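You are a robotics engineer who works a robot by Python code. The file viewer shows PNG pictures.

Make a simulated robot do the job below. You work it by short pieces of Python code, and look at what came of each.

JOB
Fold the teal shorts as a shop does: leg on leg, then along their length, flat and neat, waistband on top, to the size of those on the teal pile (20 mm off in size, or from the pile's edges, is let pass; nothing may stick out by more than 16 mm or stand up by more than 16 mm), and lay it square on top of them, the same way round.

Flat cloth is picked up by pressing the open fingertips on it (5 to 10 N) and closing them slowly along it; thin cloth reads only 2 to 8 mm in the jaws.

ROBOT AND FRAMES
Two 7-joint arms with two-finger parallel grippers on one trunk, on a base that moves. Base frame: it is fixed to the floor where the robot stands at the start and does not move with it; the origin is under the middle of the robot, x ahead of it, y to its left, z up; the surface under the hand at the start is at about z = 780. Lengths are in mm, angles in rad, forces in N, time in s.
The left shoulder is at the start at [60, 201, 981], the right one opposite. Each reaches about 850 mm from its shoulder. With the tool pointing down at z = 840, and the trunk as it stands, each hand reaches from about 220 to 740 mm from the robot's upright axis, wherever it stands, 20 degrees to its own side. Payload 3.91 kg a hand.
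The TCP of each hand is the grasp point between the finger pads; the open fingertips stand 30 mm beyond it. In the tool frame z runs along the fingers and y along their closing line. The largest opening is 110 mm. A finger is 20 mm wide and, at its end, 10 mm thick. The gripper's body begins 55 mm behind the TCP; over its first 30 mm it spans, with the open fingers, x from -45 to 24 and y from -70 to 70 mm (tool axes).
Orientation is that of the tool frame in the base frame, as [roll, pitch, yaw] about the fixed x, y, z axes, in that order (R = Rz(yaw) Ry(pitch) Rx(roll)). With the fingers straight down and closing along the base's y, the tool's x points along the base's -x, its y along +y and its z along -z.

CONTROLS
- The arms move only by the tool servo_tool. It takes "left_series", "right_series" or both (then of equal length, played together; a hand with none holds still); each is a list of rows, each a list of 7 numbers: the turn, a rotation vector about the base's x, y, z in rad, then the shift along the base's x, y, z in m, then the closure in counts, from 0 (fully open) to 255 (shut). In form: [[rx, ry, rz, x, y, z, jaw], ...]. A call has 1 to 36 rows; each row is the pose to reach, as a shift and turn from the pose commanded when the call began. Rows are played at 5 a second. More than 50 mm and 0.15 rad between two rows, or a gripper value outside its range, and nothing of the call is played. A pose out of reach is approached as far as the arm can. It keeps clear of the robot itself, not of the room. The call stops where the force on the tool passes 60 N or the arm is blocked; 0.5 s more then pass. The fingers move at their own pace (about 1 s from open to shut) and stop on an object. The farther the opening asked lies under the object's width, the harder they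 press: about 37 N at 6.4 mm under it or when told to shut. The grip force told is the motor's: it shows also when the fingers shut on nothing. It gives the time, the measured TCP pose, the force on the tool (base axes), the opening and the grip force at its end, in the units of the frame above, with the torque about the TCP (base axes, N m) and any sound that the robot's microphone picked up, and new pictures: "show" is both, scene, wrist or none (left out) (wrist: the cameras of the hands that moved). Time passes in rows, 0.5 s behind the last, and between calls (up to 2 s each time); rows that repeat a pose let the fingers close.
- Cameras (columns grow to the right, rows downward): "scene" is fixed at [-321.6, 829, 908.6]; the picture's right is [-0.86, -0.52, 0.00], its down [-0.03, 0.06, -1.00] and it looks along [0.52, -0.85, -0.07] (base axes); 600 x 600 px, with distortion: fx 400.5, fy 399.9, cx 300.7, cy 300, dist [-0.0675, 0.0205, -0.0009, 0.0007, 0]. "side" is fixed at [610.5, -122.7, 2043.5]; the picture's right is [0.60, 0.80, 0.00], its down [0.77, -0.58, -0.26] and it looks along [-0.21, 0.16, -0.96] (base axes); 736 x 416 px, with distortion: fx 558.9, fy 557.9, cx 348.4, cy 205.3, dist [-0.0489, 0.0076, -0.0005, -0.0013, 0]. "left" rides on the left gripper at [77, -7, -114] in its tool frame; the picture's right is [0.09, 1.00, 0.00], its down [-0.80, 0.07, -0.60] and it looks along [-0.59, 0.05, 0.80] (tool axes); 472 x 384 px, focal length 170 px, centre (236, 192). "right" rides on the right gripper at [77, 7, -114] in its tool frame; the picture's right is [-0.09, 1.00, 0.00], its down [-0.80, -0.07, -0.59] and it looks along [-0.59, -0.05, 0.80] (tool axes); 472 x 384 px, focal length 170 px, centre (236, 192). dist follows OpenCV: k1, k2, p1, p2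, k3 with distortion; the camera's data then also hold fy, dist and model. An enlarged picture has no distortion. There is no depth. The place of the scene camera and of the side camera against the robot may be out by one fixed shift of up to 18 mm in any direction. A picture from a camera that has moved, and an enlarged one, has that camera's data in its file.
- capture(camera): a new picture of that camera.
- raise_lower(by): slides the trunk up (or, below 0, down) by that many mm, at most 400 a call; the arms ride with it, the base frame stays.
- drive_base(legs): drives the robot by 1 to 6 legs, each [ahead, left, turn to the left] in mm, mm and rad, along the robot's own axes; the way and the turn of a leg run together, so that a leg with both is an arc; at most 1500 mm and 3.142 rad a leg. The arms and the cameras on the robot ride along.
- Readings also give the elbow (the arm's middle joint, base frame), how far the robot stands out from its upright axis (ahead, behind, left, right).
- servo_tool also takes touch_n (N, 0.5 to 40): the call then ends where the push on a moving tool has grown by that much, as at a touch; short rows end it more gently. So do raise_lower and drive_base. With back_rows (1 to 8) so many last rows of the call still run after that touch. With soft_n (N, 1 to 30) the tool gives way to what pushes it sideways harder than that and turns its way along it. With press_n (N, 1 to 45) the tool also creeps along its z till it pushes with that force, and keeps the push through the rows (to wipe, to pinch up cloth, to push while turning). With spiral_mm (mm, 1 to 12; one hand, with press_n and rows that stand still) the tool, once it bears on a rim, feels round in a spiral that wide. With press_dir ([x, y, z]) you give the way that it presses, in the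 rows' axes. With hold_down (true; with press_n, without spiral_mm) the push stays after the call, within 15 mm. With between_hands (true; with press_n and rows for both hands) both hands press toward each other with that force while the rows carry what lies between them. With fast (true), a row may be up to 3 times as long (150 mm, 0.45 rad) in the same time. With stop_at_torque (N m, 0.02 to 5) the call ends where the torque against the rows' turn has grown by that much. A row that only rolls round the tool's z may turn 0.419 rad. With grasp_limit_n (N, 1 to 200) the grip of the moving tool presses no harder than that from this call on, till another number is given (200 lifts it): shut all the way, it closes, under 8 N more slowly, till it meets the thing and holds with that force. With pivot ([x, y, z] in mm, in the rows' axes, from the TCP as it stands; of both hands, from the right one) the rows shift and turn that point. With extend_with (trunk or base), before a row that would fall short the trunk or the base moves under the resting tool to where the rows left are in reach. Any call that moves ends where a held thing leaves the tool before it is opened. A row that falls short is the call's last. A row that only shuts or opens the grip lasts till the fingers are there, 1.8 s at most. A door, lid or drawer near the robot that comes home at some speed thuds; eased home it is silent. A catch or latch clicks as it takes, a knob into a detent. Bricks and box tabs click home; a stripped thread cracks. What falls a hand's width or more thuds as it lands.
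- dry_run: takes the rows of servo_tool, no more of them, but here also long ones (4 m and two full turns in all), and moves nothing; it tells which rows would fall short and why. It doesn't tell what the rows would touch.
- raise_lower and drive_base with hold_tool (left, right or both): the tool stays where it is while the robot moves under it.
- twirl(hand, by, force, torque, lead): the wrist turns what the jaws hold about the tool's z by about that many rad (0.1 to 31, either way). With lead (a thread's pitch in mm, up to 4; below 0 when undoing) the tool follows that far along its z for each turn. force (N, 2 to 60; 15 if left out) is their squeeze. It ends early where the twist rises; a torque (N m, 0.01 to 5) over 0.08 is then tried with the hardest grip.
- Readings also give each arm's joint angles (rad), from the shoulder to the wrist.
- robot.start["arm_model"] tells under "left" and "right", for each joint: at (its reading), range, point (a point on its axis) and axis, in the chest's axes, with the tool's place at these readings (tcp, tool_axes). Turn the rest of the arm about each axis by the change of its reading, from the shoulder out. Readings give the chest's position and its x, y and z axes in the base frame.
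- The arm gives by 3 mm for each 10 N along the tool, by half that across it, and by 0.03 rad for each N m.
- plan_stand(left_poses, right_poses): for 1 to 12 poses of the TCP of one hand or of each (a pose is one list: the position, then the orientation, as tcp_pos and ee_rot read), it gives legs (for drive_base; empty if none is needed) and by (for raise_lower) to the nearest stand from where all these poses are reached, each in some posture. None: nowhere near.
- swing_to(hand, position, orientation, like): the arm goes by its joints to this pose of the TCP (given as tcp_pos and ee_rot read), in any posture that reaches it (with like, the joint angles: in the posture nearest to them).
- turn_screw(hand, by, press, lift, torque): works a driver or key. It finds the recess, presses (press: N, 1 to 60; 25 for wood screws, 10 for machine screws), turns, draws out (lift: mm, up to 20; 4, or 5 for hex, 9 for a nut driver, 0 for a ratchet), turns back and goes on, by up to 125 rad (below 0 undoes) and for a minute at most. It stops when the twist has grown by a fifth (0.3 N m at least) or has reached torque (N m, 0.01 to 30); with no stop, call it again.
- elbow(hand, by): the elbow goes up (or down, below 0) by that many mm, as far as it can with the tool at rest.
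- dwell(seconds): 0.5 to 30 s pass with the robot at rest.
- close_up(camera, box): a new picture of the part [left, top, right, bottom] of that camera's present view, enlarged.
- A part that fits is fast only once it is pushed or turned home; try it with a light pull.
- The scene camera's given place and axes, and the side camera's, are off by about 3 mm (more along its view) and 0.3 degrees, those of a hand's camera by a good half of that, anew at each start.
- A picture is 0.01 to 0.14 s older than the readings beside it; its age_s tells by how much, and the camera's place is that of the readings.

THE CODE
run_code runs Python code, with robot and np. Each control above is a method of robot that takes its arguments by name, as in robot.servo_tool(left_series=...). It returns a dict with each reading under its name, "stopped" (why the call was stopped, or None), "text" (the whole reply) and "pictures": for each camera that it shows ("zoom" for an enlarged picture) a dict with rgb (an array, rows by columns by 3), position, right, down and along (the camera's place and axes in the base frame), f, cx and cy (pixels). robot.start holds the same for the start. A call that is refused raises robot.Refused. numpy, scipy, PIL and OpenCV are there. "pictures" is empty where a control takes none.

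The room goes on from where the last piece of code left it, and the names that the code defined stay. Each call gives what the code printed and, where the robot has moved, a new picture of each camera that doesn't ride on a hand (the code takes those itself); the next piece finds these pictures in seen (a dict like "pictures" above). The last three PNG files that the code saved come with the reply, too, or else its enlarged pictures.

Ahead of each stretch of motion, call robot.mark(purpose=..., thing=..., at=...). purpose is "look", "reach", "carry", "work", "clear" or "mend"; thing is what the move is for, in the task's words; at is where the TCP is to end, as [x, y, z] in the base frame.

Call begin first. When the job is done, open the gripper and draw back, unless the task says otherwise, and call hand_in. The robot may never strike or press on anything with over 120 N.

Request:
begin()

```text
The code runs in /workdir/runs/start0.
t: 0.0
left_tcp_pos: [340.0, 433.6, 1037.3]
left_ee_rot: [-3.141, -0.002, 3.142]
left_wrist_force: [0.7, 0.2, -0.4]
left_torque: [-0.04, 0.0, 0.0]
left_opening: 110.2
left_gripper_force: 0.1
left_joint angles: [0.386, -0.01, -0.042, 1.623, -0.323, 1.389, -0.391]
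left_elbow: [60.3, 316.3, 1296.7]
right_tcp_pos: [442.6, 51.2, 1074.3]
right_ee_rot: [-3.141, -0.001, -3.141]
right_wrist_force: [0.1, -0.9, -0.1]
right_torque: [-0.03, 0.01, 0.02]
right_opening: 109.9
right_gripper_force: 0.0
right_joint angles: [-0.682, 0.658, 0.079, 1.15, -0.302, 1.58, 0.785]
right_elbow: [219.4, -170.0, 1278.9]
trunk travel left (down, up): [-425.0, 165.0]
robot x, y, heading: [2.3, 1.0, 0.003]
stands out: [496.0, 287.0, 504.0, 298.0]
chest position: [1.1, 2.0, 981.0]
chest axes: [[1.0, 0.0, -0.0015], [0.0, 1.0, -0.0011], [0.0015, 0.0011, 1.0]]
at 0 s; pictures: scene, side
```

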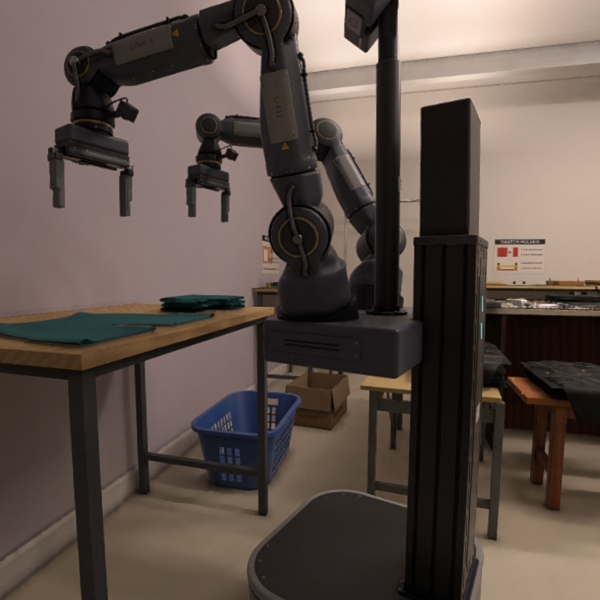

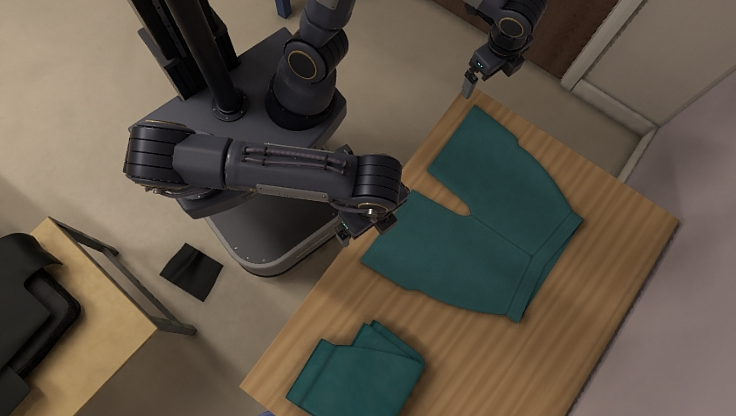

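```python
import numpy as np, cv2
from PIL import Image
print(robot.start.keys())
for k,v in robot.start['pictures'].items():
    print(k,{a:b for a,b in v.items() if a!='rgb'})
def save(p,name,s=1):
    im=Image.fromarray(np.asarray(p['rgb']).astype(np.uint8))
    if s!=1: im=im.resize((int(im.width*s),int(im.height*s)),Image.LANCZOS)
    im.save(name)
z1=robot.close_up(camera='side',box=[340,80,610,340])
print(z1['text'])
print({a:b for a,b in z1['pictures']['zoom'].items() if a!='rgb'}, z1['pictures']['zoom']['rgb'].shape)
z2=robot.close_up(camera='side',box=[270,296,450,416])
save(z1['pictures']['zoom'],'z1.png');save(z2['pictures']['zoom'],'z2.png')
z3=robot.close_up(camera='scene',box=[140,260,270,350])
save(z3['pictures']['zoom'],'z3.png')
```

```text
dict_keys(['stopped', 'text', 't', 'left_tcp_pos', 'left_ee_rot', 'left_wrist_force', 'left_torque', 'left_opening', 'left_gripper_force', 'left_joint angles', 'left_elbow', 'right_tcp_pos', 'right_ee_rot', 'right_wrist_force', 'right_torque', 'right_opening', 'right_gripper_force', 'right_joint angles', 'right_elbow', 'trunk travel left (down, up)', 'robot x, y, heading', 'stands out', 'chest position', 'chest axes', 'pictures', 'arm_model'])
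scene {'position': array([-321.6,  829. ,  908.6]), 'right': array([-0.8552, -0.5183,  0.    ]), 'down': array([-0.0344,  0.0568, -0.9978]), 'along': array([ 0.5172, -0.8533, -0.0664]), 'f': 400.5, 'cx': 300.7, 'cy': 300.0, 'fy': 399.9, 'dist': array([-0.0675,  0.0205, -0.0009,  0.0007,  0.    ]), 'model': 'radial', 'age_s': 0.047}
right {'position': array([ 365.9,   57.8, 1189.9]), 'right': array([0.0885, 0.9961, 0.0013]), 'down': array([ 0.8011, -0.072 ,  0.5941]), 'along': array([ 0.5919, -0.0515, -0.8044]), 'f': 170.2, 'cx': 236.0, 'cy': 192.0, 'age_s': 0.05}
left {'position': array([ 263.3,  426. , 1152.6]), 'right': array([-8.87e-02,  9.96e-01, -9.00e-04]), 'down': array([0.8012, 0.0719, 0.594 ]), 'along': array([ 0.5917,  0.0519, -0.8045]), 'f': 170.2, 'cx': 236.0, 'cy': 192.0, 'age_s': 0.03}
side {'position': array([ 610.5, -122.7, 2043.5]), 'right': array([0.6023, 0.7983, 0.    ]), 'down': array([ 0.7698, -0.5808, -0.2648]), 'along': array([-0.2114,  0.1595, -0.9643]), 'f': 558.9, 'cx': 348.4, 'cy': 205.3, 'fy': 557.9, 'dist': array([-0.0489,  0.0076, -0.0005, -0.0013,  0.    ]), 'model': 'radial', 'age_s': 0.029}
1.57 times; it has an f, cx and cy of its own
{'position': array([ 610.5, -122.7, 2043.5]), 'right': array([0.6023, 0.7983, 0.    ]), 'down': array([ 0.7698, -0.5808, -0.2648]), 'along': array([-0.2114,  0.1595, -0.9643]), 'f': 879.8, 'cx': 165.3, 'cy': 200.1, 'age_s': 0.029} (416, 736, 3)
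at 0 s; pictures: z1.png, z2.png, z3.png
```

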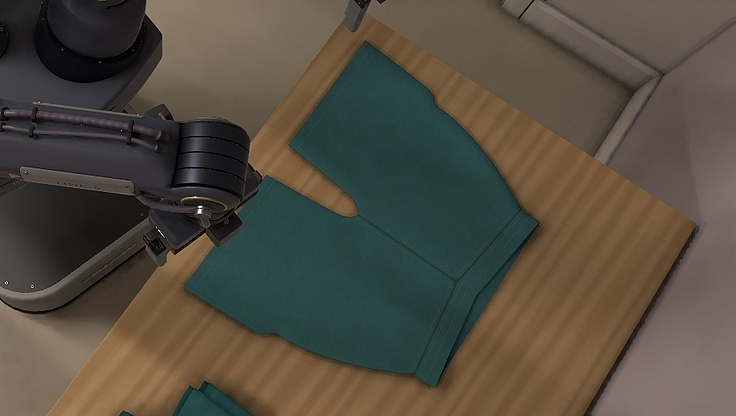

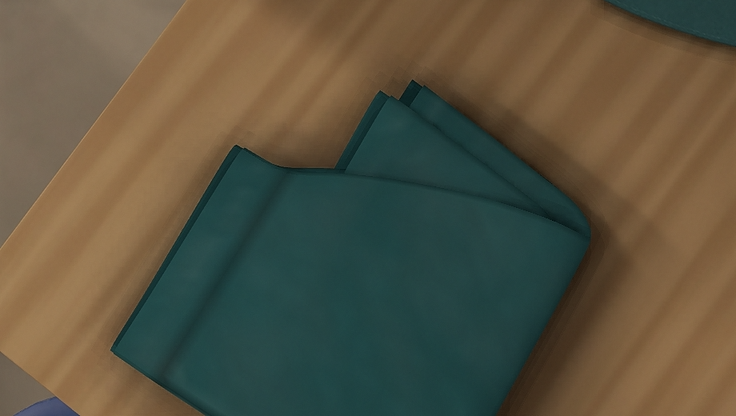

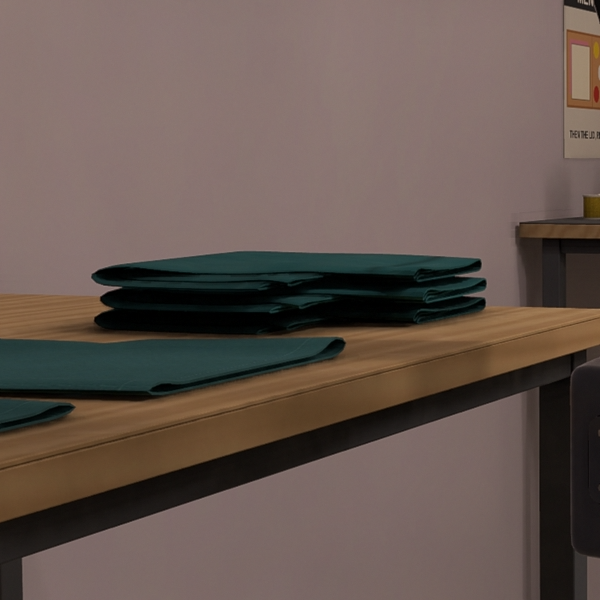

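```python
cl=robot.capture(camera='left'); cr=robot.capture(camera='right')
print(cl['text'])
for c,n in((cl,'left'),(cr,'right')):
    p=c['pictures'][n]
    print({a:b for a,b in p.items() if a!='rgb'})
    save(p,n+'.png',2)
print(robot.start['arm_model'])
```

```text
taken
{'position': array([ 263.3,  426. , 1152.6]), 'right': array([-8.87e-02,  9.96e-01, -9.00e-04]), 'down': array([0.8012, 0.0719, 0.594 ]), 'along': array([ 0.5917,  0.0519, -0.8045]), 'f': 170.2, 'cx': 236.0, 'cy': 192.0, 'age_s': 0.03}
{'position': array([ 365.9,   57.8, 1189.9]), 'right': array([0.0885, 0.9961, 0.0013]), 'down': array([ 0.8011, -0.072 ,  0.5941]), 'along': array([ 0.5919, -0.0515, -0.8044]), 'f': 170.2, 'cx': 236.0, 'cy': 192.0, 'age_s': 0.05}
{'left': {'at': [0.38624, -0.011, -0.04154, 1.62246, -0.32306, 1.38893, -0.39148], 'range': [[-2.25147, 2.25147], [-1.46608, 2.05949], [-2.56563, 2.56563], [0.03491, 2.6529], [-2.86234, 2.86234], [-2.00713, 2.00713], [-3.00197, 3.00197]], 'point': [[58.8, 145.3, -150.7], [58.6, 200.4, 0.5], [57.4, 234.6, 95.9], [54.7, 314.6, 318.6], [145.5, 352.1, 300.8], [338.4, 431.8, 262.9], [338.6, 431.8, 192.9]], 'axis': [[-0.0014, 0.3419, 0.9397], [-0.3762, 0.8705, -0.3173], [0.0115, -0.338, -0.9411], [-0.4143, 0.8549, -0.3122], [-0.9095, -0.3755, 0.1786], [-0.3816, 0.9243, 0.0003], [-0.002, -0.0011, 1.0]], 'slides': [False, False, False, False, False, False, False], 'tcp': [338.8, 432.0, 57.9], 'tool_axes': [[-1.0, -0.0001, -0.002], [-0.0001, 1.0, 0.0011], [0.002, 0.0011, -1.0]]}, 'right': {'at': [-0.68155, 0.65764, 0.07906, 1.15, -0.30247, 1.57935, 0.78522], 'range': [[-2.25147, 2.25147], [-1.46608, 2.05949], [-2.56563, 2.56563], [0.03491, 2.6529], [-2.86234, 2.86234], [-2.00713, 2.00713], [-3.00197, 3.00197]], 'point': [[58.8, -147.1, -151.0], [58.6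, -202.4, 0.1], [106.6, -193.4, 89.0], [218.6, -172.2, 296.3], [289.2, -101.7, 297.5], [439.4, 48.2, 300.0], [439.6, 48.3, 230.0]], 'axis': [[0.0014, 0.3439, -0.939], [-0.6304, 0.7292, 0.2661], [0.4734, 0.0895, 0.8763], [-0.6771, 0.6733, 0.297], [0.7077, 0.7064, 0.0118], [-0.7065, 0.7077, -0.0009], [0.0029, 0.0016, -1.0]], 'slides': [False, False, False, False, False, False, False], 'tcp': [440.0, 48.5, 95.0], 'tool_axes': [[-1.0, 0.0008, -0.0029], [0.0008, 1.0, 0.0016], [0.0029, 0.0016, -1.0]]}}
at 0 s; pictures: left.png, right.png
```

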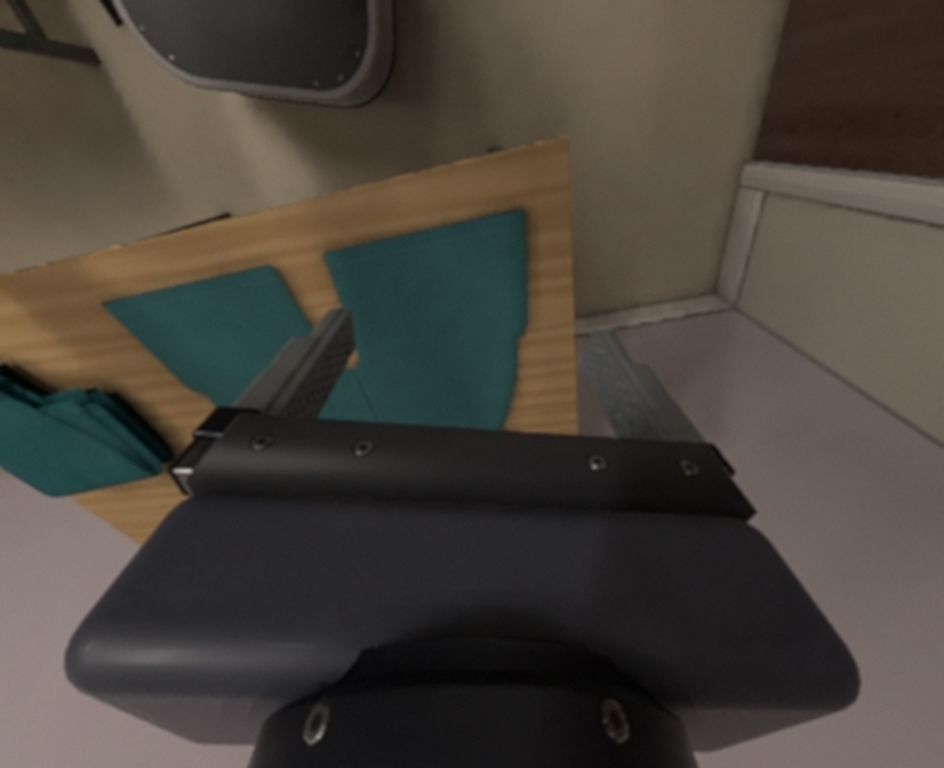

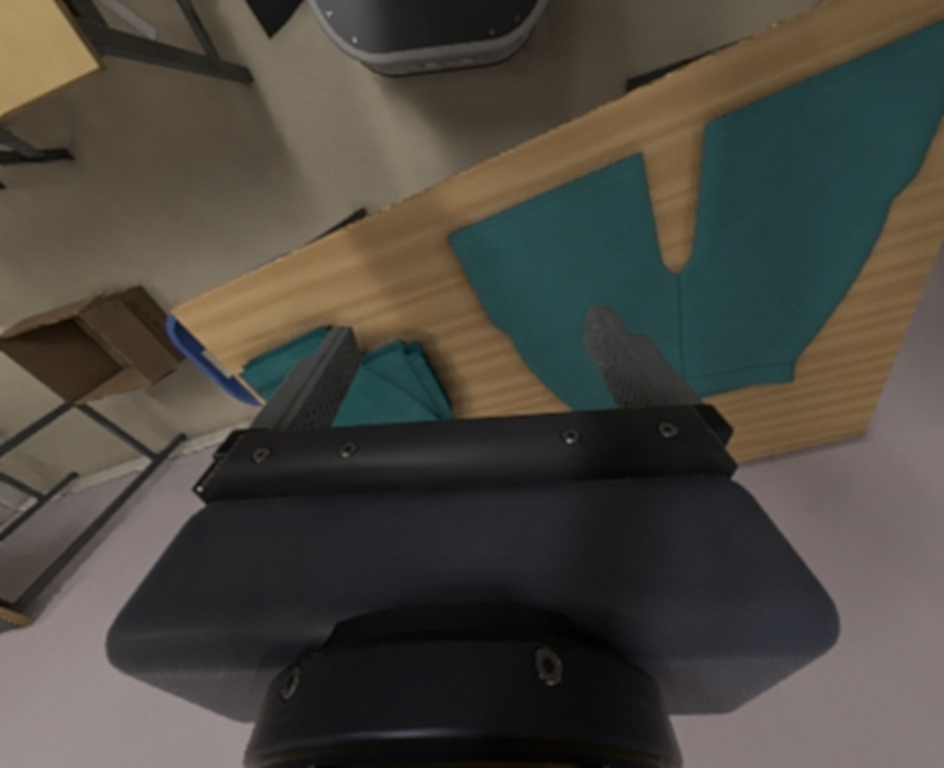

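```python
def proj(p,X):
    X=np.asarray(X,float); d=X-p['position']
    x=d@p['right']; y=d@p['down']; z=d@p['along']
    x=x/z; y=y/z
    if 'dist' in p:
        k1,k2,p1,p2,k3=p['dist']; r2=x*x+y*y
        f=1+k1*r2+k2*r2**2+k3*r2**3
        x,y=x*f+2*p1*x*y+p2*(r2+2*x*x), y*f+p1*(r2+2*y*y)+2*p2*x*y
    u=p['f']*x+p['cx']; v=p.get('fy',p['f'])*y+p['cy']
    u=np.where(z>0,u,-1e4)
    return np.stack([u,v],-1)
def ray(p,u,v):
    x=(u-p['cx'])/p['f']; y=(v-p['cy'])/p.get('fy',p['f'])
    if 'dist' in p:
        K=np.array([[p['f'],0,p['cx']],[0,p['fy'],p['cy']],[0,0,1.]])
        x,y=cv2.undistortPoints(np.array([[[u,v]]],float),K,np.array(p['dist'],float))[0,0]
    d=x*p['right']+y*p['down']+p['along']
    return d/np.linalg.norm(d)
def onz(p,u,v,z):
    d=ray(p,u,v); return p['position']+d*(z-p['position'][2])/d[2]
def tri(obs):
    A=np.zeros((3,3));b=np.zeros(3)
    for p,u,v in obs:
        d=ray(p,u,v);M=np.eye(3)-np.outer(d,d);A+=M;b+=M@p['position']
    X=np.linalg.solve(A,b)
    return X,[np.round(proj(p,X)-[u,v],1) for p,u,v in obs]
def ortho(p,z,xr=(230,850),yr=(-480,600),s=1.0,grid=50,gain=1.6,name=None):
    # image: up=+x, left=+y
    xs=np.arange(xr[1],xr[0],-1/s); ys=np.arange(yr[1],yr[0],-1/s)
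    Y,X=np.meshgrid(ys,xs); P=np.stack([X,Y,np.full_like(X,z)],-1)
    uv=proj(p,P).astype(np.float32)
    im=cv2.remap(np.asarray(p['rgb']).astype(np.uint8),uv[...,0]-0.5*0,uv[...,1]-0.5*0,cv2.INTER_CUBIC)
    im=np.clip(im.astype(float)*gain,0,255).astype(np.uint8)
    raw=im.copy()
    if grid:
        ov=im.copy()
        for x in range(int(np.ceil(xr[0]/grid)*grid),int(xr[1]),grid):
            r=int(round((xr[1]-x)*s)); cv2.line(ov,(0,r),(im.shape[1],r),(255,255,255),1)
        for y in range(int(np.ceil(yr[0]/grid)*grid),int(yr[1]),grid):
            c=int(round((yr[1]-y)*s)); cv2.line(ov,(c,0),(c,im.shape[0]),(255,255,255),1)
        im=cv2.addWeighted(ov,0.22,im,0.78,0)
        for x in range(int(np.ceil(xr[0]/grid)*grid),int(xr[1]),grid):
            r=int(round((xr[1]-x)*s)); cv2.putText(im,str(x),(2,r-2),0,0.4,(255,255,0),1)
        for y in range(int(np.ceil(yr[0]/grid)*grid),int(yr[1]),grid):
            c=int(round((yr[1]-y)*s)); cv2.putText(im,str(y),(c+2,12),0,0.4,(255,255,0),1)
    if name: Image.fromarray(im).save(name)
    return im
S0=robot.start['pictures']
a=ortho(S0['side'],782,name='o_side.png')
b=ortho(cl['pictures']['left'],782,name='o_l.png')
c=ortho(cr['pictures']['right'],782,name='o_r.png')
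```

```text
at 0 s; pictures: o_side.png, o_l.png, o_r.png
```

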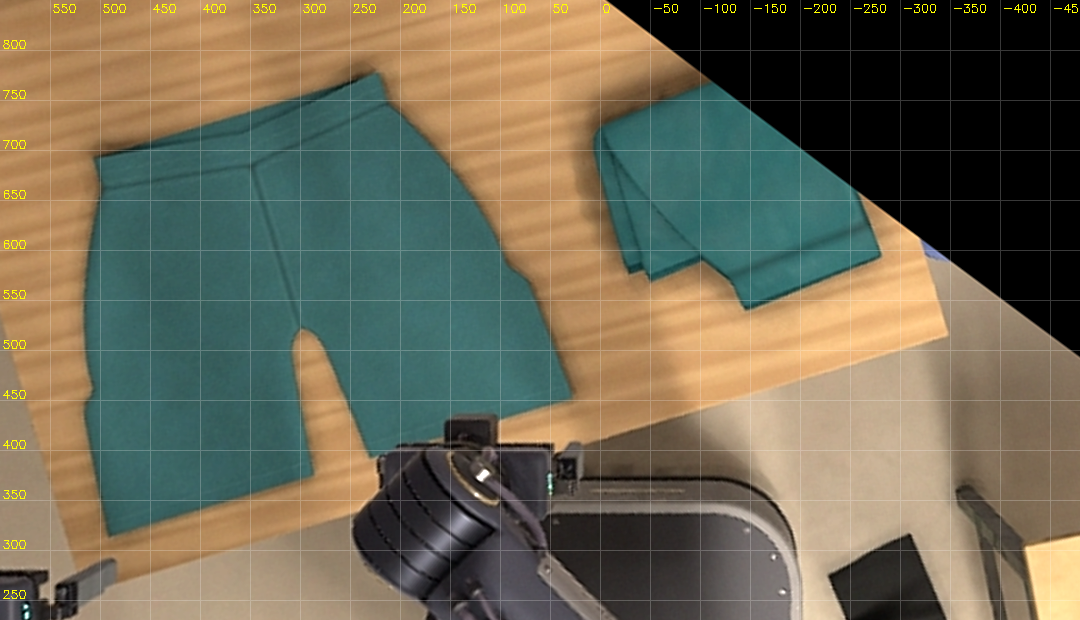

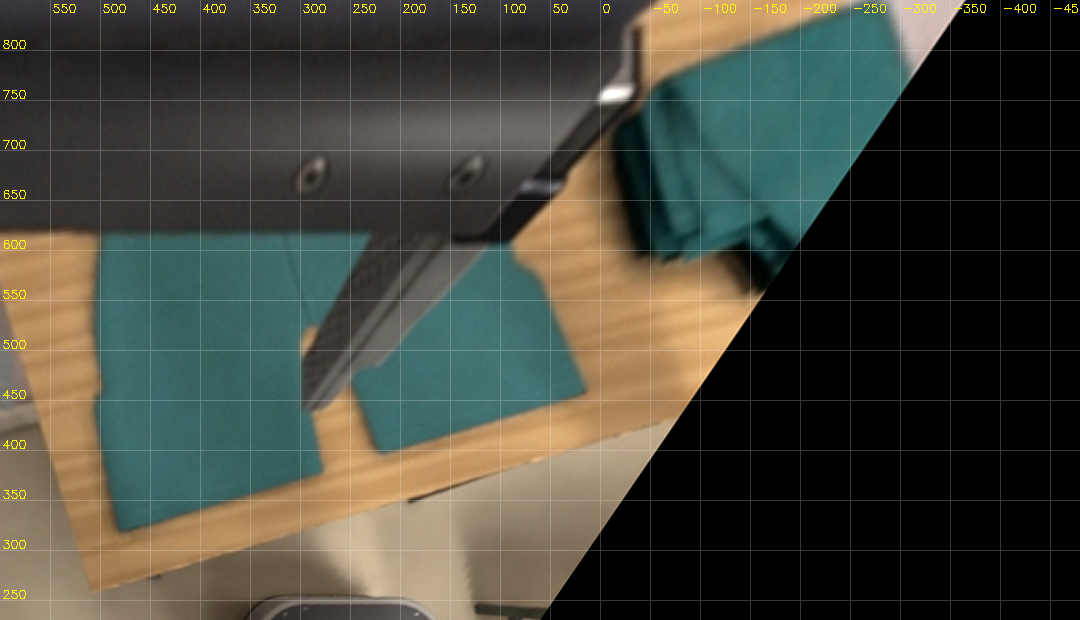

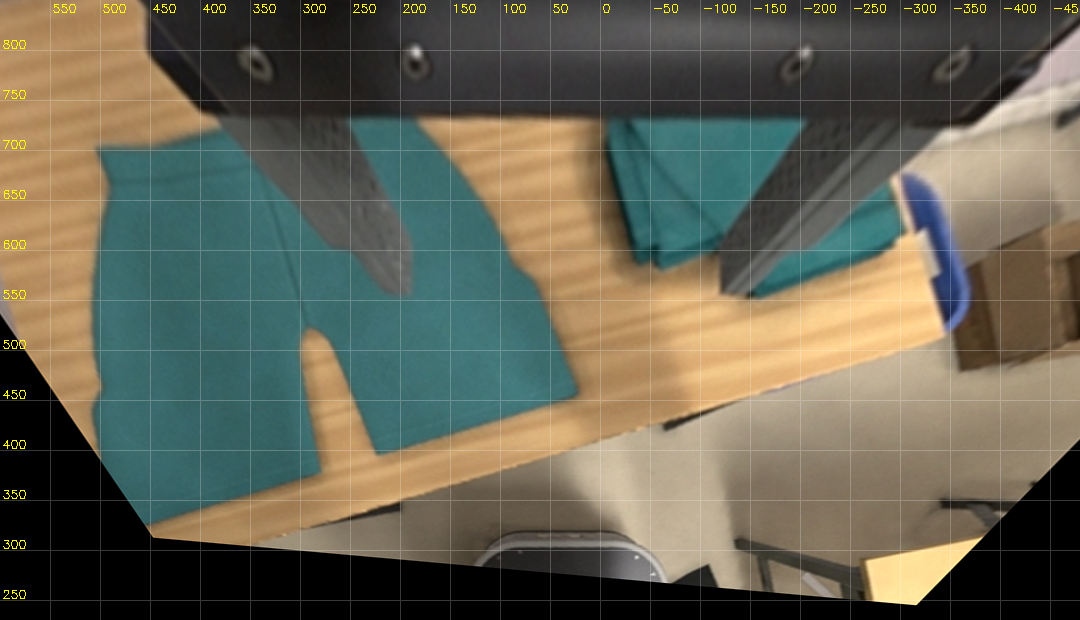

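```python
def cu(cam,box): 
    return robot.close_up(camera=cam,box=box)['pictures']['zoom']
def gsave(p,name,g=1.0,gamma=0.7):
    im=(np.clip(np.asarray(p['rgb'])/255.*g,0,1)**gamma*255).astype(np.uint8)
    Image.fromarray(im).save(name)
zs1=cu('scene',[155,265,255,345]); gsave(zs1,'a.png',1.6)
zs2=cu('scene',[0,280,110,370]); gsave(zs2,'b.png',1.6)
zs3=cu('scene',[90,280,200,370]); gsave(zs3,'c.png',1.6)
```

```text
at 0 s; pictures: a.png, b.png, c.png
```

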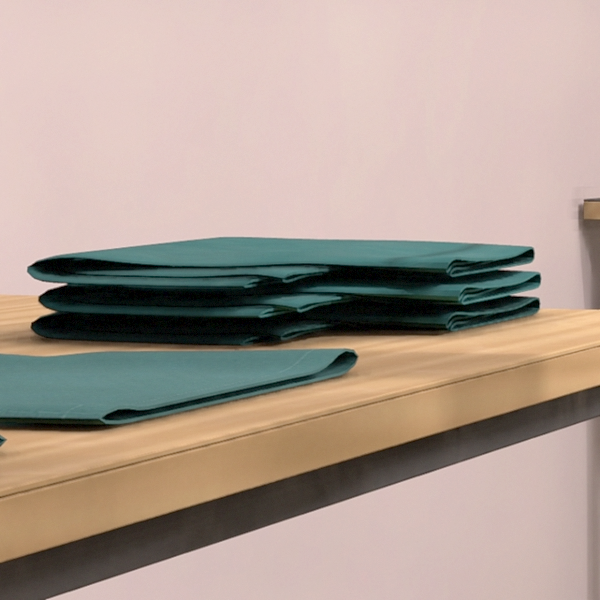

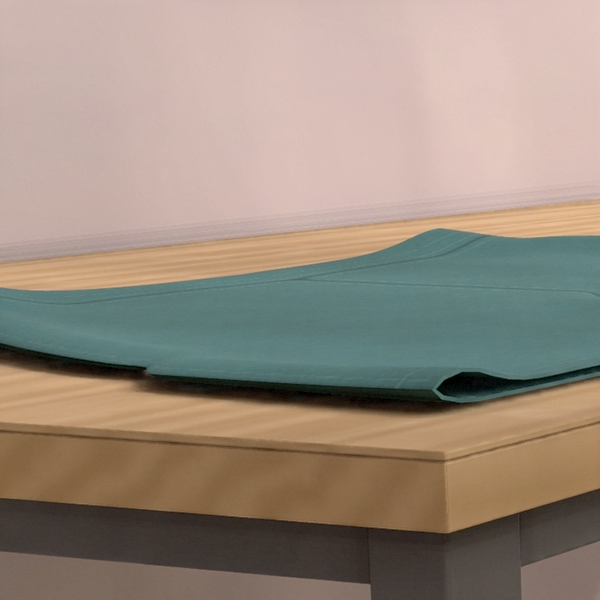

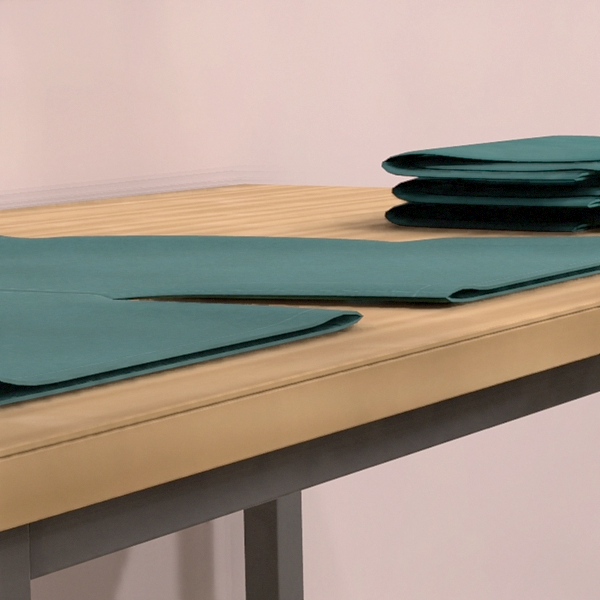

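```python
zl=cu('left',[0,170,100,260]); gsave(zl,'a.png',1.4)
zr=cu('right',[110,140,240,230]); gsave(zr,'b.png',1.4)
zp=cu('side',[280,316,440,416]); gsave(zp,'c.png',1.4)
```

```text
at 0 s; pictures: a.png, b.png, c.png
```

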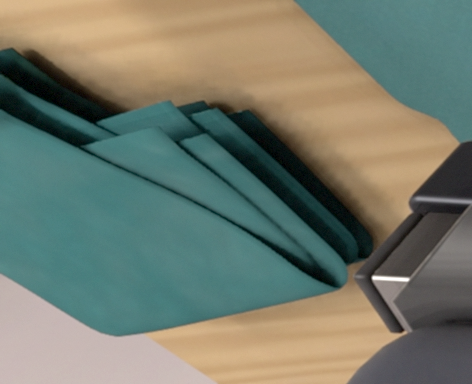

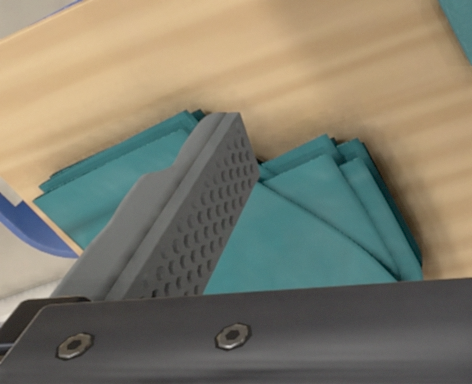

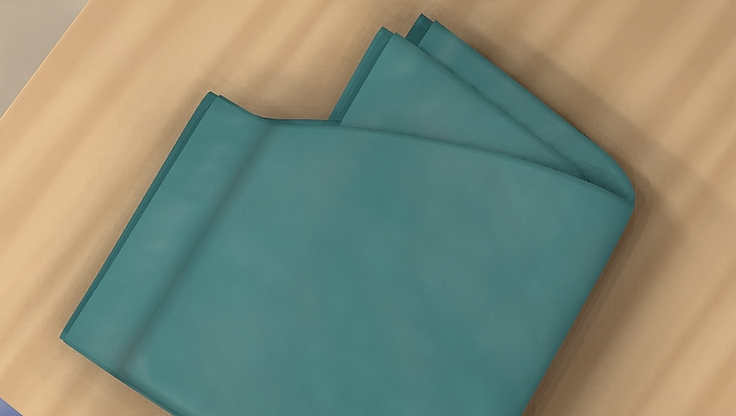

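```python
zl2=cu('left',[150,55,300,150]); gsave(zl2,'a.png',1.2)
zr2=cu('right',[210,40,390,160]); gsave(zr2,'b.png',1.2)
zq=cu('side',[400,80,560,200]); gsave(zq,'c.png',1.2)
```

```text
at 0 s; pictures: a.png, b.png, c.png
```

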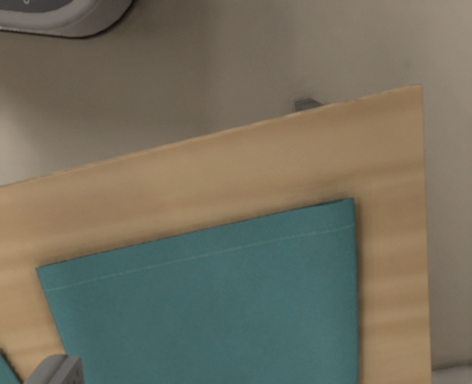

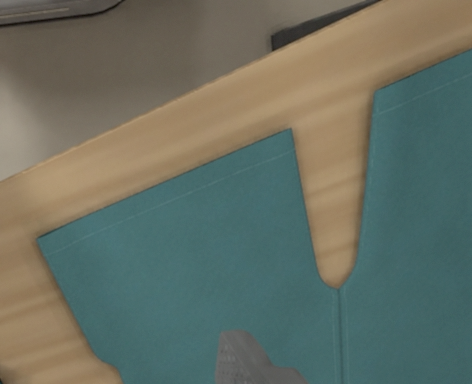

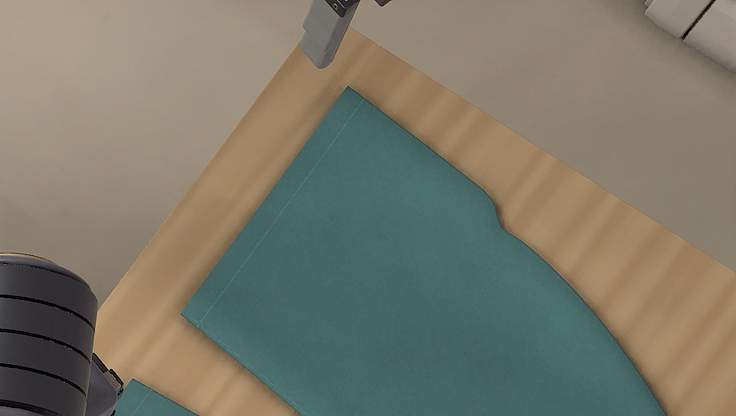

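```python
from scipy.optimize import least_squares
Z1=z1['pictures']['zoom']; Z2=z2['pictures']['zoom']
CR=cr['pictures']['right']; CL=cl['pictures']['left']
obs={
 'tabNL':[(zl2,421.5,85,'l'),(zs2,444,459,'sc')],
 'tabNR':[(CR,85.5,154,'r'),(S0['side'],239.5,386,'sd')],
 'LhemO':[(zl2,353,198,'l'),(zq,347,86,'sd'),(zs2,436,392,'sc')],
 'LhemI':[(zl2,36.5,268,'l'),(zq,181,314,'sd'),(zr2,375,91,'r'),(zs3,362,315,'sc')],
 'RhemI':[(zq,133,378,'sd'),(zr2,291,128,'r'),(zs3,449,298,'sc'),(CL,137.5,133,'l')],
 'RhemO':[(zr2,37,238,'r'),(Z1,183,288,'sd'),(zs1,357,356,'sc'),(CL,51.5,151,'l')],
 'crotch':[(zr2,337,289,'r'),(Z1,357,215,'sd')],
 'pFL':[(zl,346,278,'l'),(zp,636,200,'sd'),(zs1,27,270,'sc')],
 'pFR':[(zl,118,335,'l'),(zs1,222,237,'sc')],
 'pWL':[(zp,218,96,'sd'),(zs1,452,263,'sc')],
 'pWR':[(zp,62,338,'sd'),(zr,34,200,'r'),(zs1,533,248,'sc')],
 'pHu':[(zp,395,34,'sd'),(zl,160,128,'l'),(zr,328,154,'r')],
 'pHl':[(zp,436,21,'sd'),(zl,184,138,'l'),(zr,340,164,'r')],
}
names=list(obs)
def sh(p,d):
    q=dict(p); q['position']=p['position']+d; return q
def res(x):
    r=[]; off={'sc':x[:3],'sd':x[3:6],'l':x[6:9],'r':x[9:12]}
    for i,n in enumerate(names):
        X=x[12+3*i:15+3*i]
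        for p,u,v,c in obs[n]:
            q=sh(p,off[c]); d=np.linalg.norm(X-q['position'])
            r+=list((proj(q,X)-[u,v])*d/p['f']/1.5)
    r+=list((x[:3]-x[3:6])/8)+list(x[:6]/15)+list(x[6:12]/2)
    return np.array(r)
x0=np.concatenate([np.zeros(12)]+[tri([o[:3] for o in obs[n]])[0] for n in names])
sol=least_squares(res,x0); x=sol.x
print('off',np.round(x[:12].reshape(4,3),1),'rms',np.sqrt(np.mean(sol.fun**2)))
P={n:x[12+3*i:15+3*i] for i,n in enumerate(names)}
OFF={'scene':x[:3].copy(),'side':x[3:6].copy()}
for n in names: print(n,np.round(P[n],1))
for n,(u,v) in {'WL':(539,222),'WR':(436,388),'WC':(457,281)}.items():
    P[n]=onz(sh(Z1,OFF['side']),u,v,790); print(n,P[n].round(1))
```

```text
off [[ 13.    0.8 -11.8]
 [ -0.2  -4.5  -9.7]
 [ -0.7   0.3   0.4]
 [  0.4  -0.2  -0.1]] rms 0.999250354260042
tabNL [258.4 512.2 776.6]
tabNR [ 515.9 -351.3  771.1]
LhemO [317.5 481.4 785.3]
LhemI [378.8 279.8 782.7]
RhemI [396.  224.3 782. ]
RhemO [455.3  21.7 786. ]
crotch [523.7 290.2 784.5]
pFL [717.9  -6.8 814.3]
pFR [ 795.6 -207.2  817.6]
pWL [ 547.7 -146.1  815.3]
pWR [ 598.  -277.5  815. ]
pHu [578.9 -52.3 817.3]
pHl [584.  -37.9 821.4]
WL [691.8 493.  790. ]
WR [778.8 215.3 790. ]
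WC [684.6 339.3 790. ]
at 0 s; pictures: none, as the robot has not moved
```

```python
SD=sh(S0['side'],OFF['side']); SC=sh(S0['scene'],OFF['scene'])
za=cu('scene',[0,330,300,600]); gsave(za,'a.png',1.4)
zb=cu('side',[150,20,400,290]); gsave(zb,'b.png',1.6)
zc=cu('scene',[230,280,530,600]); gsave(zc,'c.png',1.6)
print(SC['position'])
```

```text
[-308.61298466  829.83249852  896.75762329]
at 0 s; pictures: a.png, b.png, c.png
```

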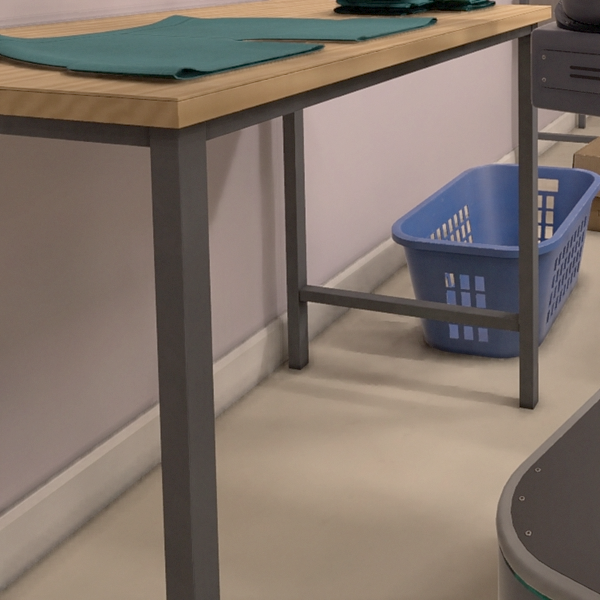

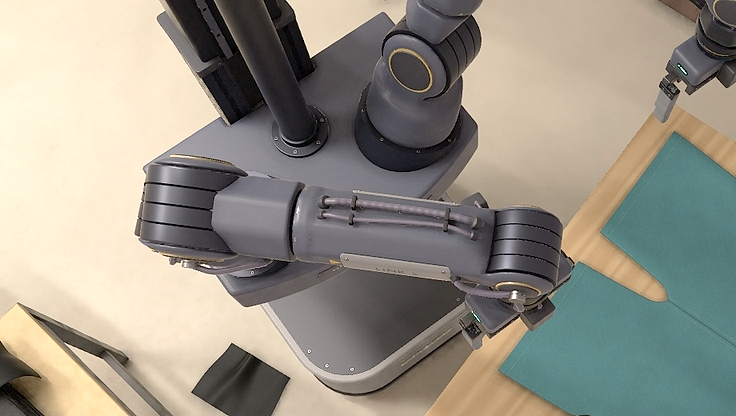

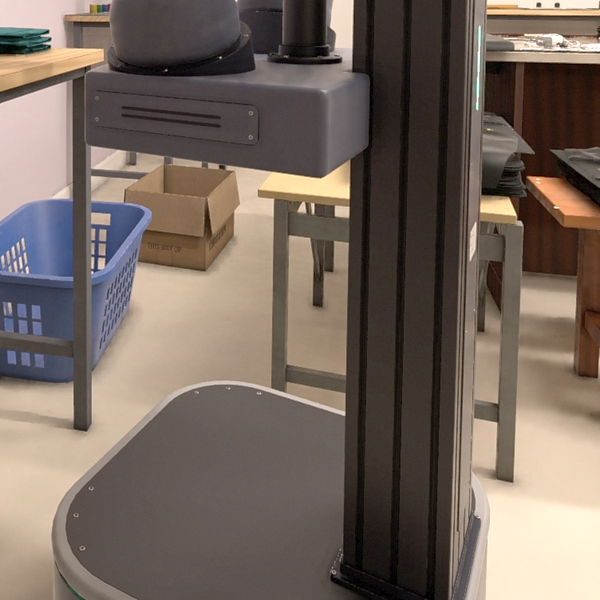

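```python
ZA=sh(za,OFF['scene']); ZB=sh(zb,OFF['side']); ZC=sh(zc,OFF['scene'])
for a_,b_ in (((197,392),(353,369)),((228,388),(328,364)),((259,393),(309,350))):
    X,e=tri([(ZC,*a_),(ZB,*b_)]); print(X.round(),e)
zb_=X[2]
print('right leg foot',onz(ZA,533,408,0), 'far right leg',onz(ZA,300,369,0))
print('chest top',tri([(ZC,322,92),(ZB,383,12)]))
print('chest front corner',tri([(ZC,86,72),(ZB,477,127)]))
a=ortho(SC,zb_,xr=(-350,450),yr=(-400,600),name='a.png',gain=2)
a=ortho(SD,zb_,xr=(-350,450),yr=(-400,600),name='b.png',gain=2)
```

```text
[ 203. -158.  250.] [array([ 0.4, -0.1]), array([0.3, 0.1])]
[ 163. -193.  251.] [array([ 1.1, -0.3]), array([0.8, 0.3])]
[ 115. -208.  250.] [array([ 1.6, -0.4]), array([1.2, 0.5])]
right leg foot [ 529.63687464 -299.51772938    0.        ] far right leg [1028.07576395 -153.25092236    0.        ]
chest top (array([-120.5493096 ,  227.88206085,  809.24689872]), [array([ 4.3, -1.8]), array([2. , 1.6])])
chest front corner (array([133.79124248, 227.17689856, 809.8402972 ]), [array([ 2. , -0.3]), array([1.3, 0.4])])
at 0 s; pictures: a.png, b.png
```

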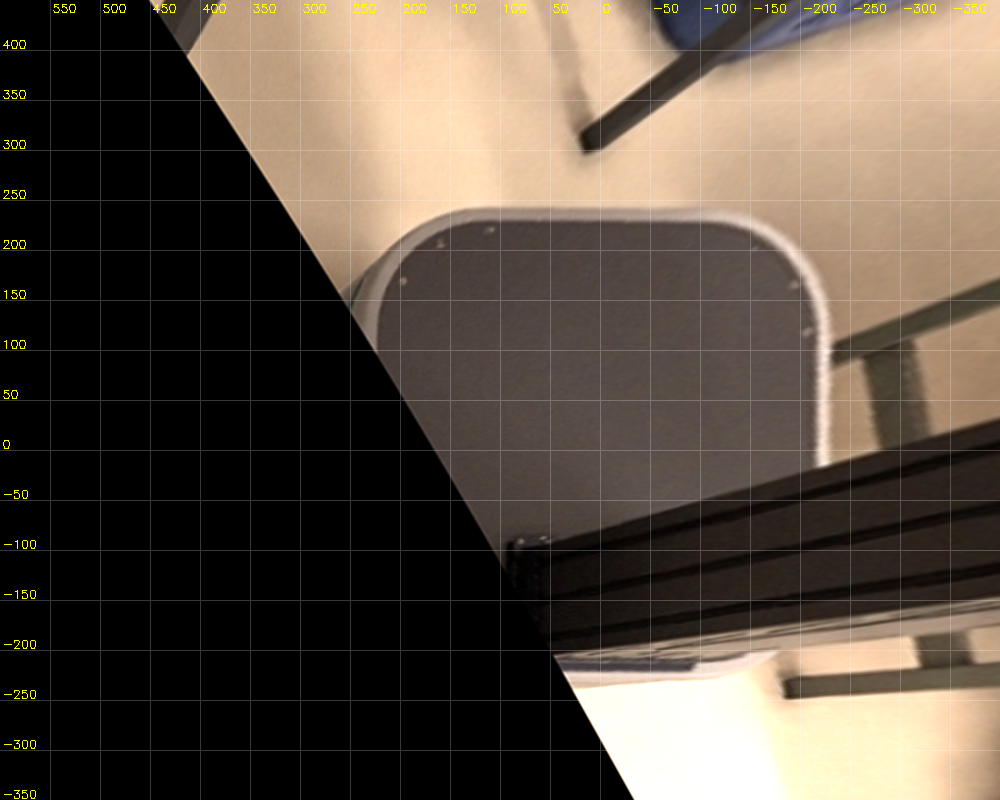

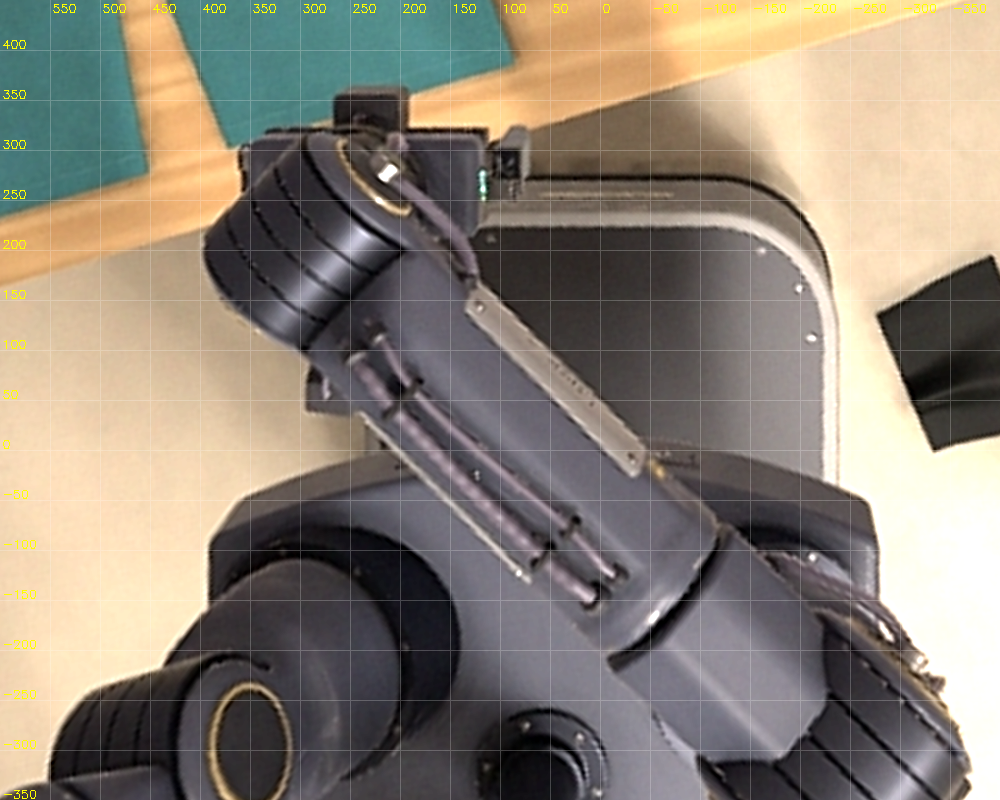

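```python
from scipy.spatial.transform import Rotation as Rot
TH=np.radians(16.8)
def Rz(a): return Rot.from_euler('z',a).as_matrix()
RS=Rz(TH); EU=RS[:,0]; EV=RS[:,1]; EZ=np.array([0,0,1.])
def S2B(u,v,z): return RS@np.array([u,v,z],float)
def B2S(p): return RS.T@np.asarray(p,float)
R0=np.diag([-1.,1,-1])
def toolR(yaw=0,tu=0,tv=0,th=None):
    # yaw about z in the S frame; tu: wrist leans to +u; tv: wrist leans to +v (deg)
    F=RS if th is None else Rz(th)
    return F@Rot.from_rotvec([0,np.radians(tu),0]).as_matrix()@Rot.from_rotvec([-np.radians(tv),0,0]).as_matrix()@Rz(np.radians(yaw))@R0
AM=robot.start['arm_model']
def fk(h,q):
    m=AM[h]; R=np.eye(3); t=np.zeros(3); pts=[];axs=[]
    for i in range(7):
        p=np.array(m['point'][i]); a=np.array(m['axis'][i]); a=a/np.linalg.norm(a)
        pts.append(R@p+t); axs.append(R@a)
        Ri=Rot.from_rotvec(a*(q[i]-m['at'][i])).as_matrix()
        t=R@(p-Ri@p)+t; R=R@Ri
    return R@np.array(m['tcp'])+t, R@np.array(m['tool_axes']).T, np.array(pts),np.array(axs)
def ik(h,pos,R,q0,it=80):
    q=np.array(q0,float); rg=np.array(AM[h]['range']); mid=rg.mean(1); w=(rg[:,1]-rg[:,0])/2
    for k in range(it):
        p,Rc,pts,axs=fk(h,q)
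        e=np.concatenate([(pos-p)/300,Rot.from_matrix(R@Rc.T).as_rotvec()])
        J=np.vstack([np.cross(axs,p-pts).T/300,axs.T])
        Jp=J.T@np.linalg.inv(J@J.T+1e-3*np.eye(6))
        g=-((q-mid)/w)**5*0.1*(k<it-10)
        dq=Jp@e+(np.eye(7)-np.linalg.pinv(J)@J)@g
        dq*=min(1,0.2/(np.abs(dq).max()+1e-9))
        q=np.clip(q+dq,rg[:,0]+.03,rg[:,1]-.03)
    p,Rc,pts,axs=fk(h,q)
    return q,np.linalg.norm(pos-p),np.linalg.norm(Rot.from_matrix(R@Rc.T).as_rotvec()),pts
def segd(a,b,c,d):
    s=np.linspace(0,1,12)[:,None]
    return np.min(np.linalg.norm((a+(b-a)*s)[:,None]-(c+(d-c)*s)[None],axis=2))
def test(ur,vr,psi,dz,seq,verbose=True):
    C=S2B(ur,vr,981+dz); Rc=Rz(TH+np.radians(psi))
    q={h:np.array(AM[h]['at']) for h in('left','right')}
    for nm,L,R_ in seq:
        o=[];ch={}
        for h,(tip,R) in (('left',L),('right',R_)):
            pos=S2B(*tip)-30*R[:,2]
            q[h],e,er,pts=ik(h,Rc.T@(pos-C),Rc.T@R,q[h])
            rg=np.array(AM[h]['range']); mg=np.minimum(q[h]-rg[:,0],rg[:,1]-q[h])
            ch[h]=[pts[1],pts[3],pts[5],pts[5]+150*(Rc.T@R)[:,2]]
            o.append(f"{h[0]} e{e:.0f} m{mg.min():.2f}(j{mg.argmin()+1}) elb{np.round(pts[3])} wr{np.round(pts[5])}")
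        d=min(segd(ch['left'][i],ch['left'][i+1],ch['right'][j],ch['right'][j+1]) for i in range(3) for j in range(3))
        print(nm,' | '.join(o),'d%.0f'%d)
seq=[('pick1',((790,0,780),toolR()),((462,-85,780),toolR())),
('mid1',((790,128,905),toolR(tv=15)),((462,128,980),toolR(tv=15))),
('rel1',((790,250,800),toolR(tv=35)),((462,340,800),toolR(tv=35))),
('out1',((790,320,810),toolR(tv=35)),((462,410,810),toolR(tv=35))),
('pick2',((785,255,780),toolR(-90,tv=10)),((785,145,780),toolR(90,tv=-10))),
('mid2',((590,255,970),toolR(-90,-10,10)),((590,145,970),toolR(90,-10,-10))),
('rel2',((410,255,800),toolR(-90,-25,10)),((410,145,800),toolR(90,-25,-10))),
('out2',((360,255,810),toolR(-90,-25,10)),((360,145,810),toolR(90,-25,-10))),
('pick3',((570,330,780),toolR(-90)),((570,160,780),toolR(90)))]
for st in [(130,230,0,0),(130,230,0,100),(130,300,-12,0),(130,200,0,-100)]:
    print(st); test(*st,seq)
```

```text
(130, 230, 0, 0)
pick1 l e281 m0.03(j2) elb[281. -44. -69.] wr[ 478. -272. -152.] | r e0 m0.46(j4) elb[ 165. -322.  298.] wr[ 332. -315.   34.] d140
mid1 l e132 m0.03(j4) elb[359.  50.  38.] wr[633. -99.  55.] | r e0 m0.57(j6) elb[ 128. -255.  327.] wr[332. -41. 226.] d135
rel1 l e0 m0.73(j4) elb[378. 259.  94.] wr[660. 155.  11.] | r e0 m0.52(j6) elb[211.  25. 198.] wr[332. 245.  11.] d49
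out1 l e0 m0.74(j4) elb[367. 294. 102.] wr[660. 225.  21.] | r e0 m0.33(j6) elb[193.  68. 152.] wr[332. 315.  21.] d30
pick2 l e0 m0.65(j4) elb[381. 196. 102.] wr[655.  66.  30.] | r e0 m0.74(j4) elb[ 374. -229.  118.] wr[ 655. -126.   30.] d140
mid2 l e0 m0.94(j6) elb[202. 275. 297.] wr[420.  66. 217.] | r e0 m0.95(j4) elb[ 173. -296.  304.] wr[ 420. -126.  217.] d140
rel2 l e0 m0.08(j4) elb[188. 195. 313.] wr[182.  66.  29.] | r e33 m0.03(j4) elb[ 181. -266.  309.] wr[ 199. -117.   35.] d131
out2 l e16 m0.03(j4) elb[163. 194. 322.] wr[137.  57.  43.] | r e89 m0.03(j4) elb[ 134. -276.  321.] wr[168. -95.  70.] d108
pick3 l e0 m0.82(j4) elb[284. 274. 241.] wr[440. 100.  34.] | r e0 m0.86(j4) elb[ 298. -267.  230.] wr[440. -70.  34.] d170
(130, 230, 0, 100)
pick1 l e231 m0.03(j2) elb[293. -32. -74.] wr[ 502. -246. -162.] | r e0 m0.48(j4) elb[ 262. -331.  238.] wr[ 332. -315.  -66.] d170
mid1 l e7 m0.03(j4) elb[372.  79.  33.] wr[659. -44.  46.] | r e0 m0.61(j4) elb[ 154. -203.  324.] wr[332. -41. 126.] d145
rel1 l e0 m0.64(j2) elb[391. 253.  35.] wr[660. 155. -89.] | r e0 m0.60(j2) elb[220.  61. 137.] wr[332. 245. -89.] d66
out1 l e0 m0.70(j4) elb[381. 290.  46.] wr[660. 225. -79.] | r e0 m0.45(j2) elb[208.  86.  94.] wr[332. 315. -79.] d56
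pick2 l e0 m0.61(j2) elb[393. 188.  48.] wr[655.  66. -70.] | r e0 m0.68(j2) elb[ 391. -234.   56.] wr[ 655. -126.  -70.] d140
mid2 l e0 m0.85(j4) elb[237. 258. 282.] wr[420.  66. 117.] | r e0 m0.79(j4) elb[ 220. -300.  281.] wr[ 420. -126.  117.] d140
rel2 l e0 m0.12(j4) elb[111. -66. 203.] wr[182.  66. -71.] | r e10 m0.03(j4) elb[193.  41. 193.] wr[ 187. -122.  -74.] d23
out2 l e5 m0.03(j4) elb[ 94. -49. 226.] wr[134.  63. -62.] | r e72 m0.03(j4) elb[177.  37. 207.] wr[161. -92. -76.] d41
pick3 l e0 m0.83(j4) elb[326. 199. 207.] wr[440. 100. -66.] | r e0 m0.87(j4) elb[ 327. -176.  205.] wr[440. -70. -66.] d170
(130, 300, -12, 0)
pick1 l e312 m0.03(j2) elb[315.  -3. -85.] wr[ 543. -193. -181.] | r e0 m0.70(j4) elb[ 210. -324.  277.] wr[ 405. -308.   34.] d184
mid1 l e24 m0.03(j4) elb[375. 111.  78.] wr[668.  18. 133.] | r e0 m0.61(j6) elb[ 138. -248.  325.] wr[348. -40. 226.] d180
rel1 l e0 m0.97(j4) elb[352. 308. 128.] wr[628. 220.  11.] | r e0 m0.61(j6) elb[194.  22. 214.] wr[288. 240.  11.] d79
out1 l e0 m0.98(j6) elb[330. 346. 140.] wr[613. 289.  21.] | r e0 m0.45(j6) elb[168.  62. 180.] wr[274. 308.  21.] d54
pick2 l e0 m0.84(j6) elb[369. 251. 125.] wr[642. 132.  30.] | r e0 m0.31(j4) elb[ 388. -158.   60.] wr[681. -55.  30.] d140
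mid2 l e0 m0.95(j6) elb[190. 286. 300.] wr[412.  83. 217.] | r e0 m0.90(j6) elb[ 210. -288.  290.] wr[ 451. -104.  217.] d140
rel2 l e0 m0.16(j4) elb[191. 168. 310.] wr[179.  34.  29.] | r e0 m0.03(j4) elb[ 181. -310.  296.] wr[ 219. -154.   29.] d139
out2 l e0 m0.11(j4) elb[168. 158. 318.] wr[130.  23.  39.] | r e74 m0.03(j4) elb[ 121. -320.  311.] wr[ 209. -155.   61.] d146
pick3 l e0 m0.74(j4) elb[271. 286. 249.] wr[424. 121.  34.] | r e0 m0.96(j4) elb[ 318. -263.  208.] wr[459. -45.  34.] d170
(130, 200, 0, -100)
pick1 l e334 m0.03(j4) elb[298. -29. -65.] wr[ 509. -245. -144.] | r e0 m0.52(j4) elb[  82. -316.  318.] wr[ 332. -285.  134.] d184
mid1 l e191 m0.03(j4) elb[355.  48.  56.] wr[ 626. -102.   90.] | r e0 m0.25(j6) elb[ 127. -246.  328.] wr[332. -11. 326.] d156
rel1 l e0 m0.65(j4) elb[360. 265. 139.] wr[660. 185. 111.] | r e0 m0.26(j6) elb[182.  24. 219.] wr[332. 275. 111.] d15
out1 l e0 m0.56(j6) elb[351. 294. 141.] wr[660. 255. 121.] | r e5 m0.03(j6) elb[177.  76. 151.] wr[332. 345. 122.] d17
pick2 l e0 m0.55(j6) elb[363. 204. 148.] wr[655.  96. 130.] | r e0 m0.57(j6) elb[ 358. -187.  157.] wr[655. -96. 130.] d140
mid2 l e0 m0.66(j6) elb[168. 280. 310.] wr[420.  96. 317.] | r e0 m0.68(j6) elb[ 156. -263.  318.] wr[420. -96. 317.] d140
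rel2 l e0 m0.15(j4) elb[ 65. 313. 319.] wr[182.  96. 129.] | r e0 m0.16(j4) elb[  65. -313.  319.] wr[182. -96. 129.] d139
out2 l e0 m0.09(j4) elb[ 24. 333. 309.] wr[132.  96. 139.] | r e0 m0.10(j4) elb[  36. -339.  308.] wr[132. -96. 139.] d139
pick3 l e0 m0.87(j4) elb[214. 279. 290.] wr[440. 130. 134.] | r e0 m0.95(j6) elb[ 236. -219.  287.] wr[440. -40. 134.] d170
at 0 s; pictures: none, as the robot has not moved
```

```python
ST=dict(robot.start)
def pose(h,st=None):
    st=st or ST
    return np.array(st[h+'_tcp_pos'],float),Rot.from_euler('xyz',st[h+'_ee_rot']).as_matrix()
def row(h,p,R,jaw,ref=None):
    p0,Rr=ref or pose(h)
    return list(map(float,Rot.from_matrix(R@Rr.T).as_rotvec()))+list(map(float,(p-p0)/1000))+[float(jaw)]
def tcp(tip,R): return S2B(*tip)-30*R[:,2]
def emu(stand,seq,show=True):
    ur,vr,psi,dz=stand
    C=S2B(ur,vr,981+dz); Rc=Rz(TH+np.radians(psi))
    C0=np.array(ST['chest position']); Rc0=Rz(ST['robot x, y, heading'][2])
    L=[];Rr=[]
    for nm,l,r in seq:
        for h,(tip,R),o in(('left',l,L),('right',r,Rr)):
            o.append(row(h,C0+Rc0@Rc.T@(tcp(tip,R)-C),Rc0@Rc.T@R,128))
    try:
        d=robot.dry_run(left_series=L,right_series=Rr)
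        if show: print(stand,d['text'])
        return d
    except robot.Refused as e: print(stand,'refused',e)
def seq1(tu=0,tvL=35,tvR=35):
    return [('pick1',((790,0,780),toolR(tu=tu)),((462,-85,780),toolR())),
('mid1',((790,128,905),toolR(tu=tu,tv=tvL/3)),((462,128,980),toolR(tv=tvR/3))),
('q',((790,210,870),toolR(tu=tu,tv=tvL*.7)),((462,270,920),toolR(tv=tvR*.7))),
('rel1',((790,250,800),toolR(tu=tu,tv=tvL)),((462,340,800),toolR(tv=tvR))),
('out1',((790,300,810),toolR(tu=tu,tv=tvL)),((462,390,810),toolR(tv=tvR)))]
d=emu((130,200,-10,100),seq1(-25,35,20)); print(d.keys())
d=emu((130,200,-10,0),seq1(-25,35,20))
d=emu((130,280,-20,0),seq1(-30,35,15))
d=emu((130,280,-20,100),seq1(-30,35,15))
```

```text
(130, 200, -10, 100) every row is in reach
dict_keys(['stopped', 'text', 'every row is in reach', 'pictures'])
(130, 200, -10, 0) every row is in reach
(130, 280, -20, 0) every row is in reach
(130, 280, -20, 100) every row is in reach
at 0 s; pictures: scene, side
```

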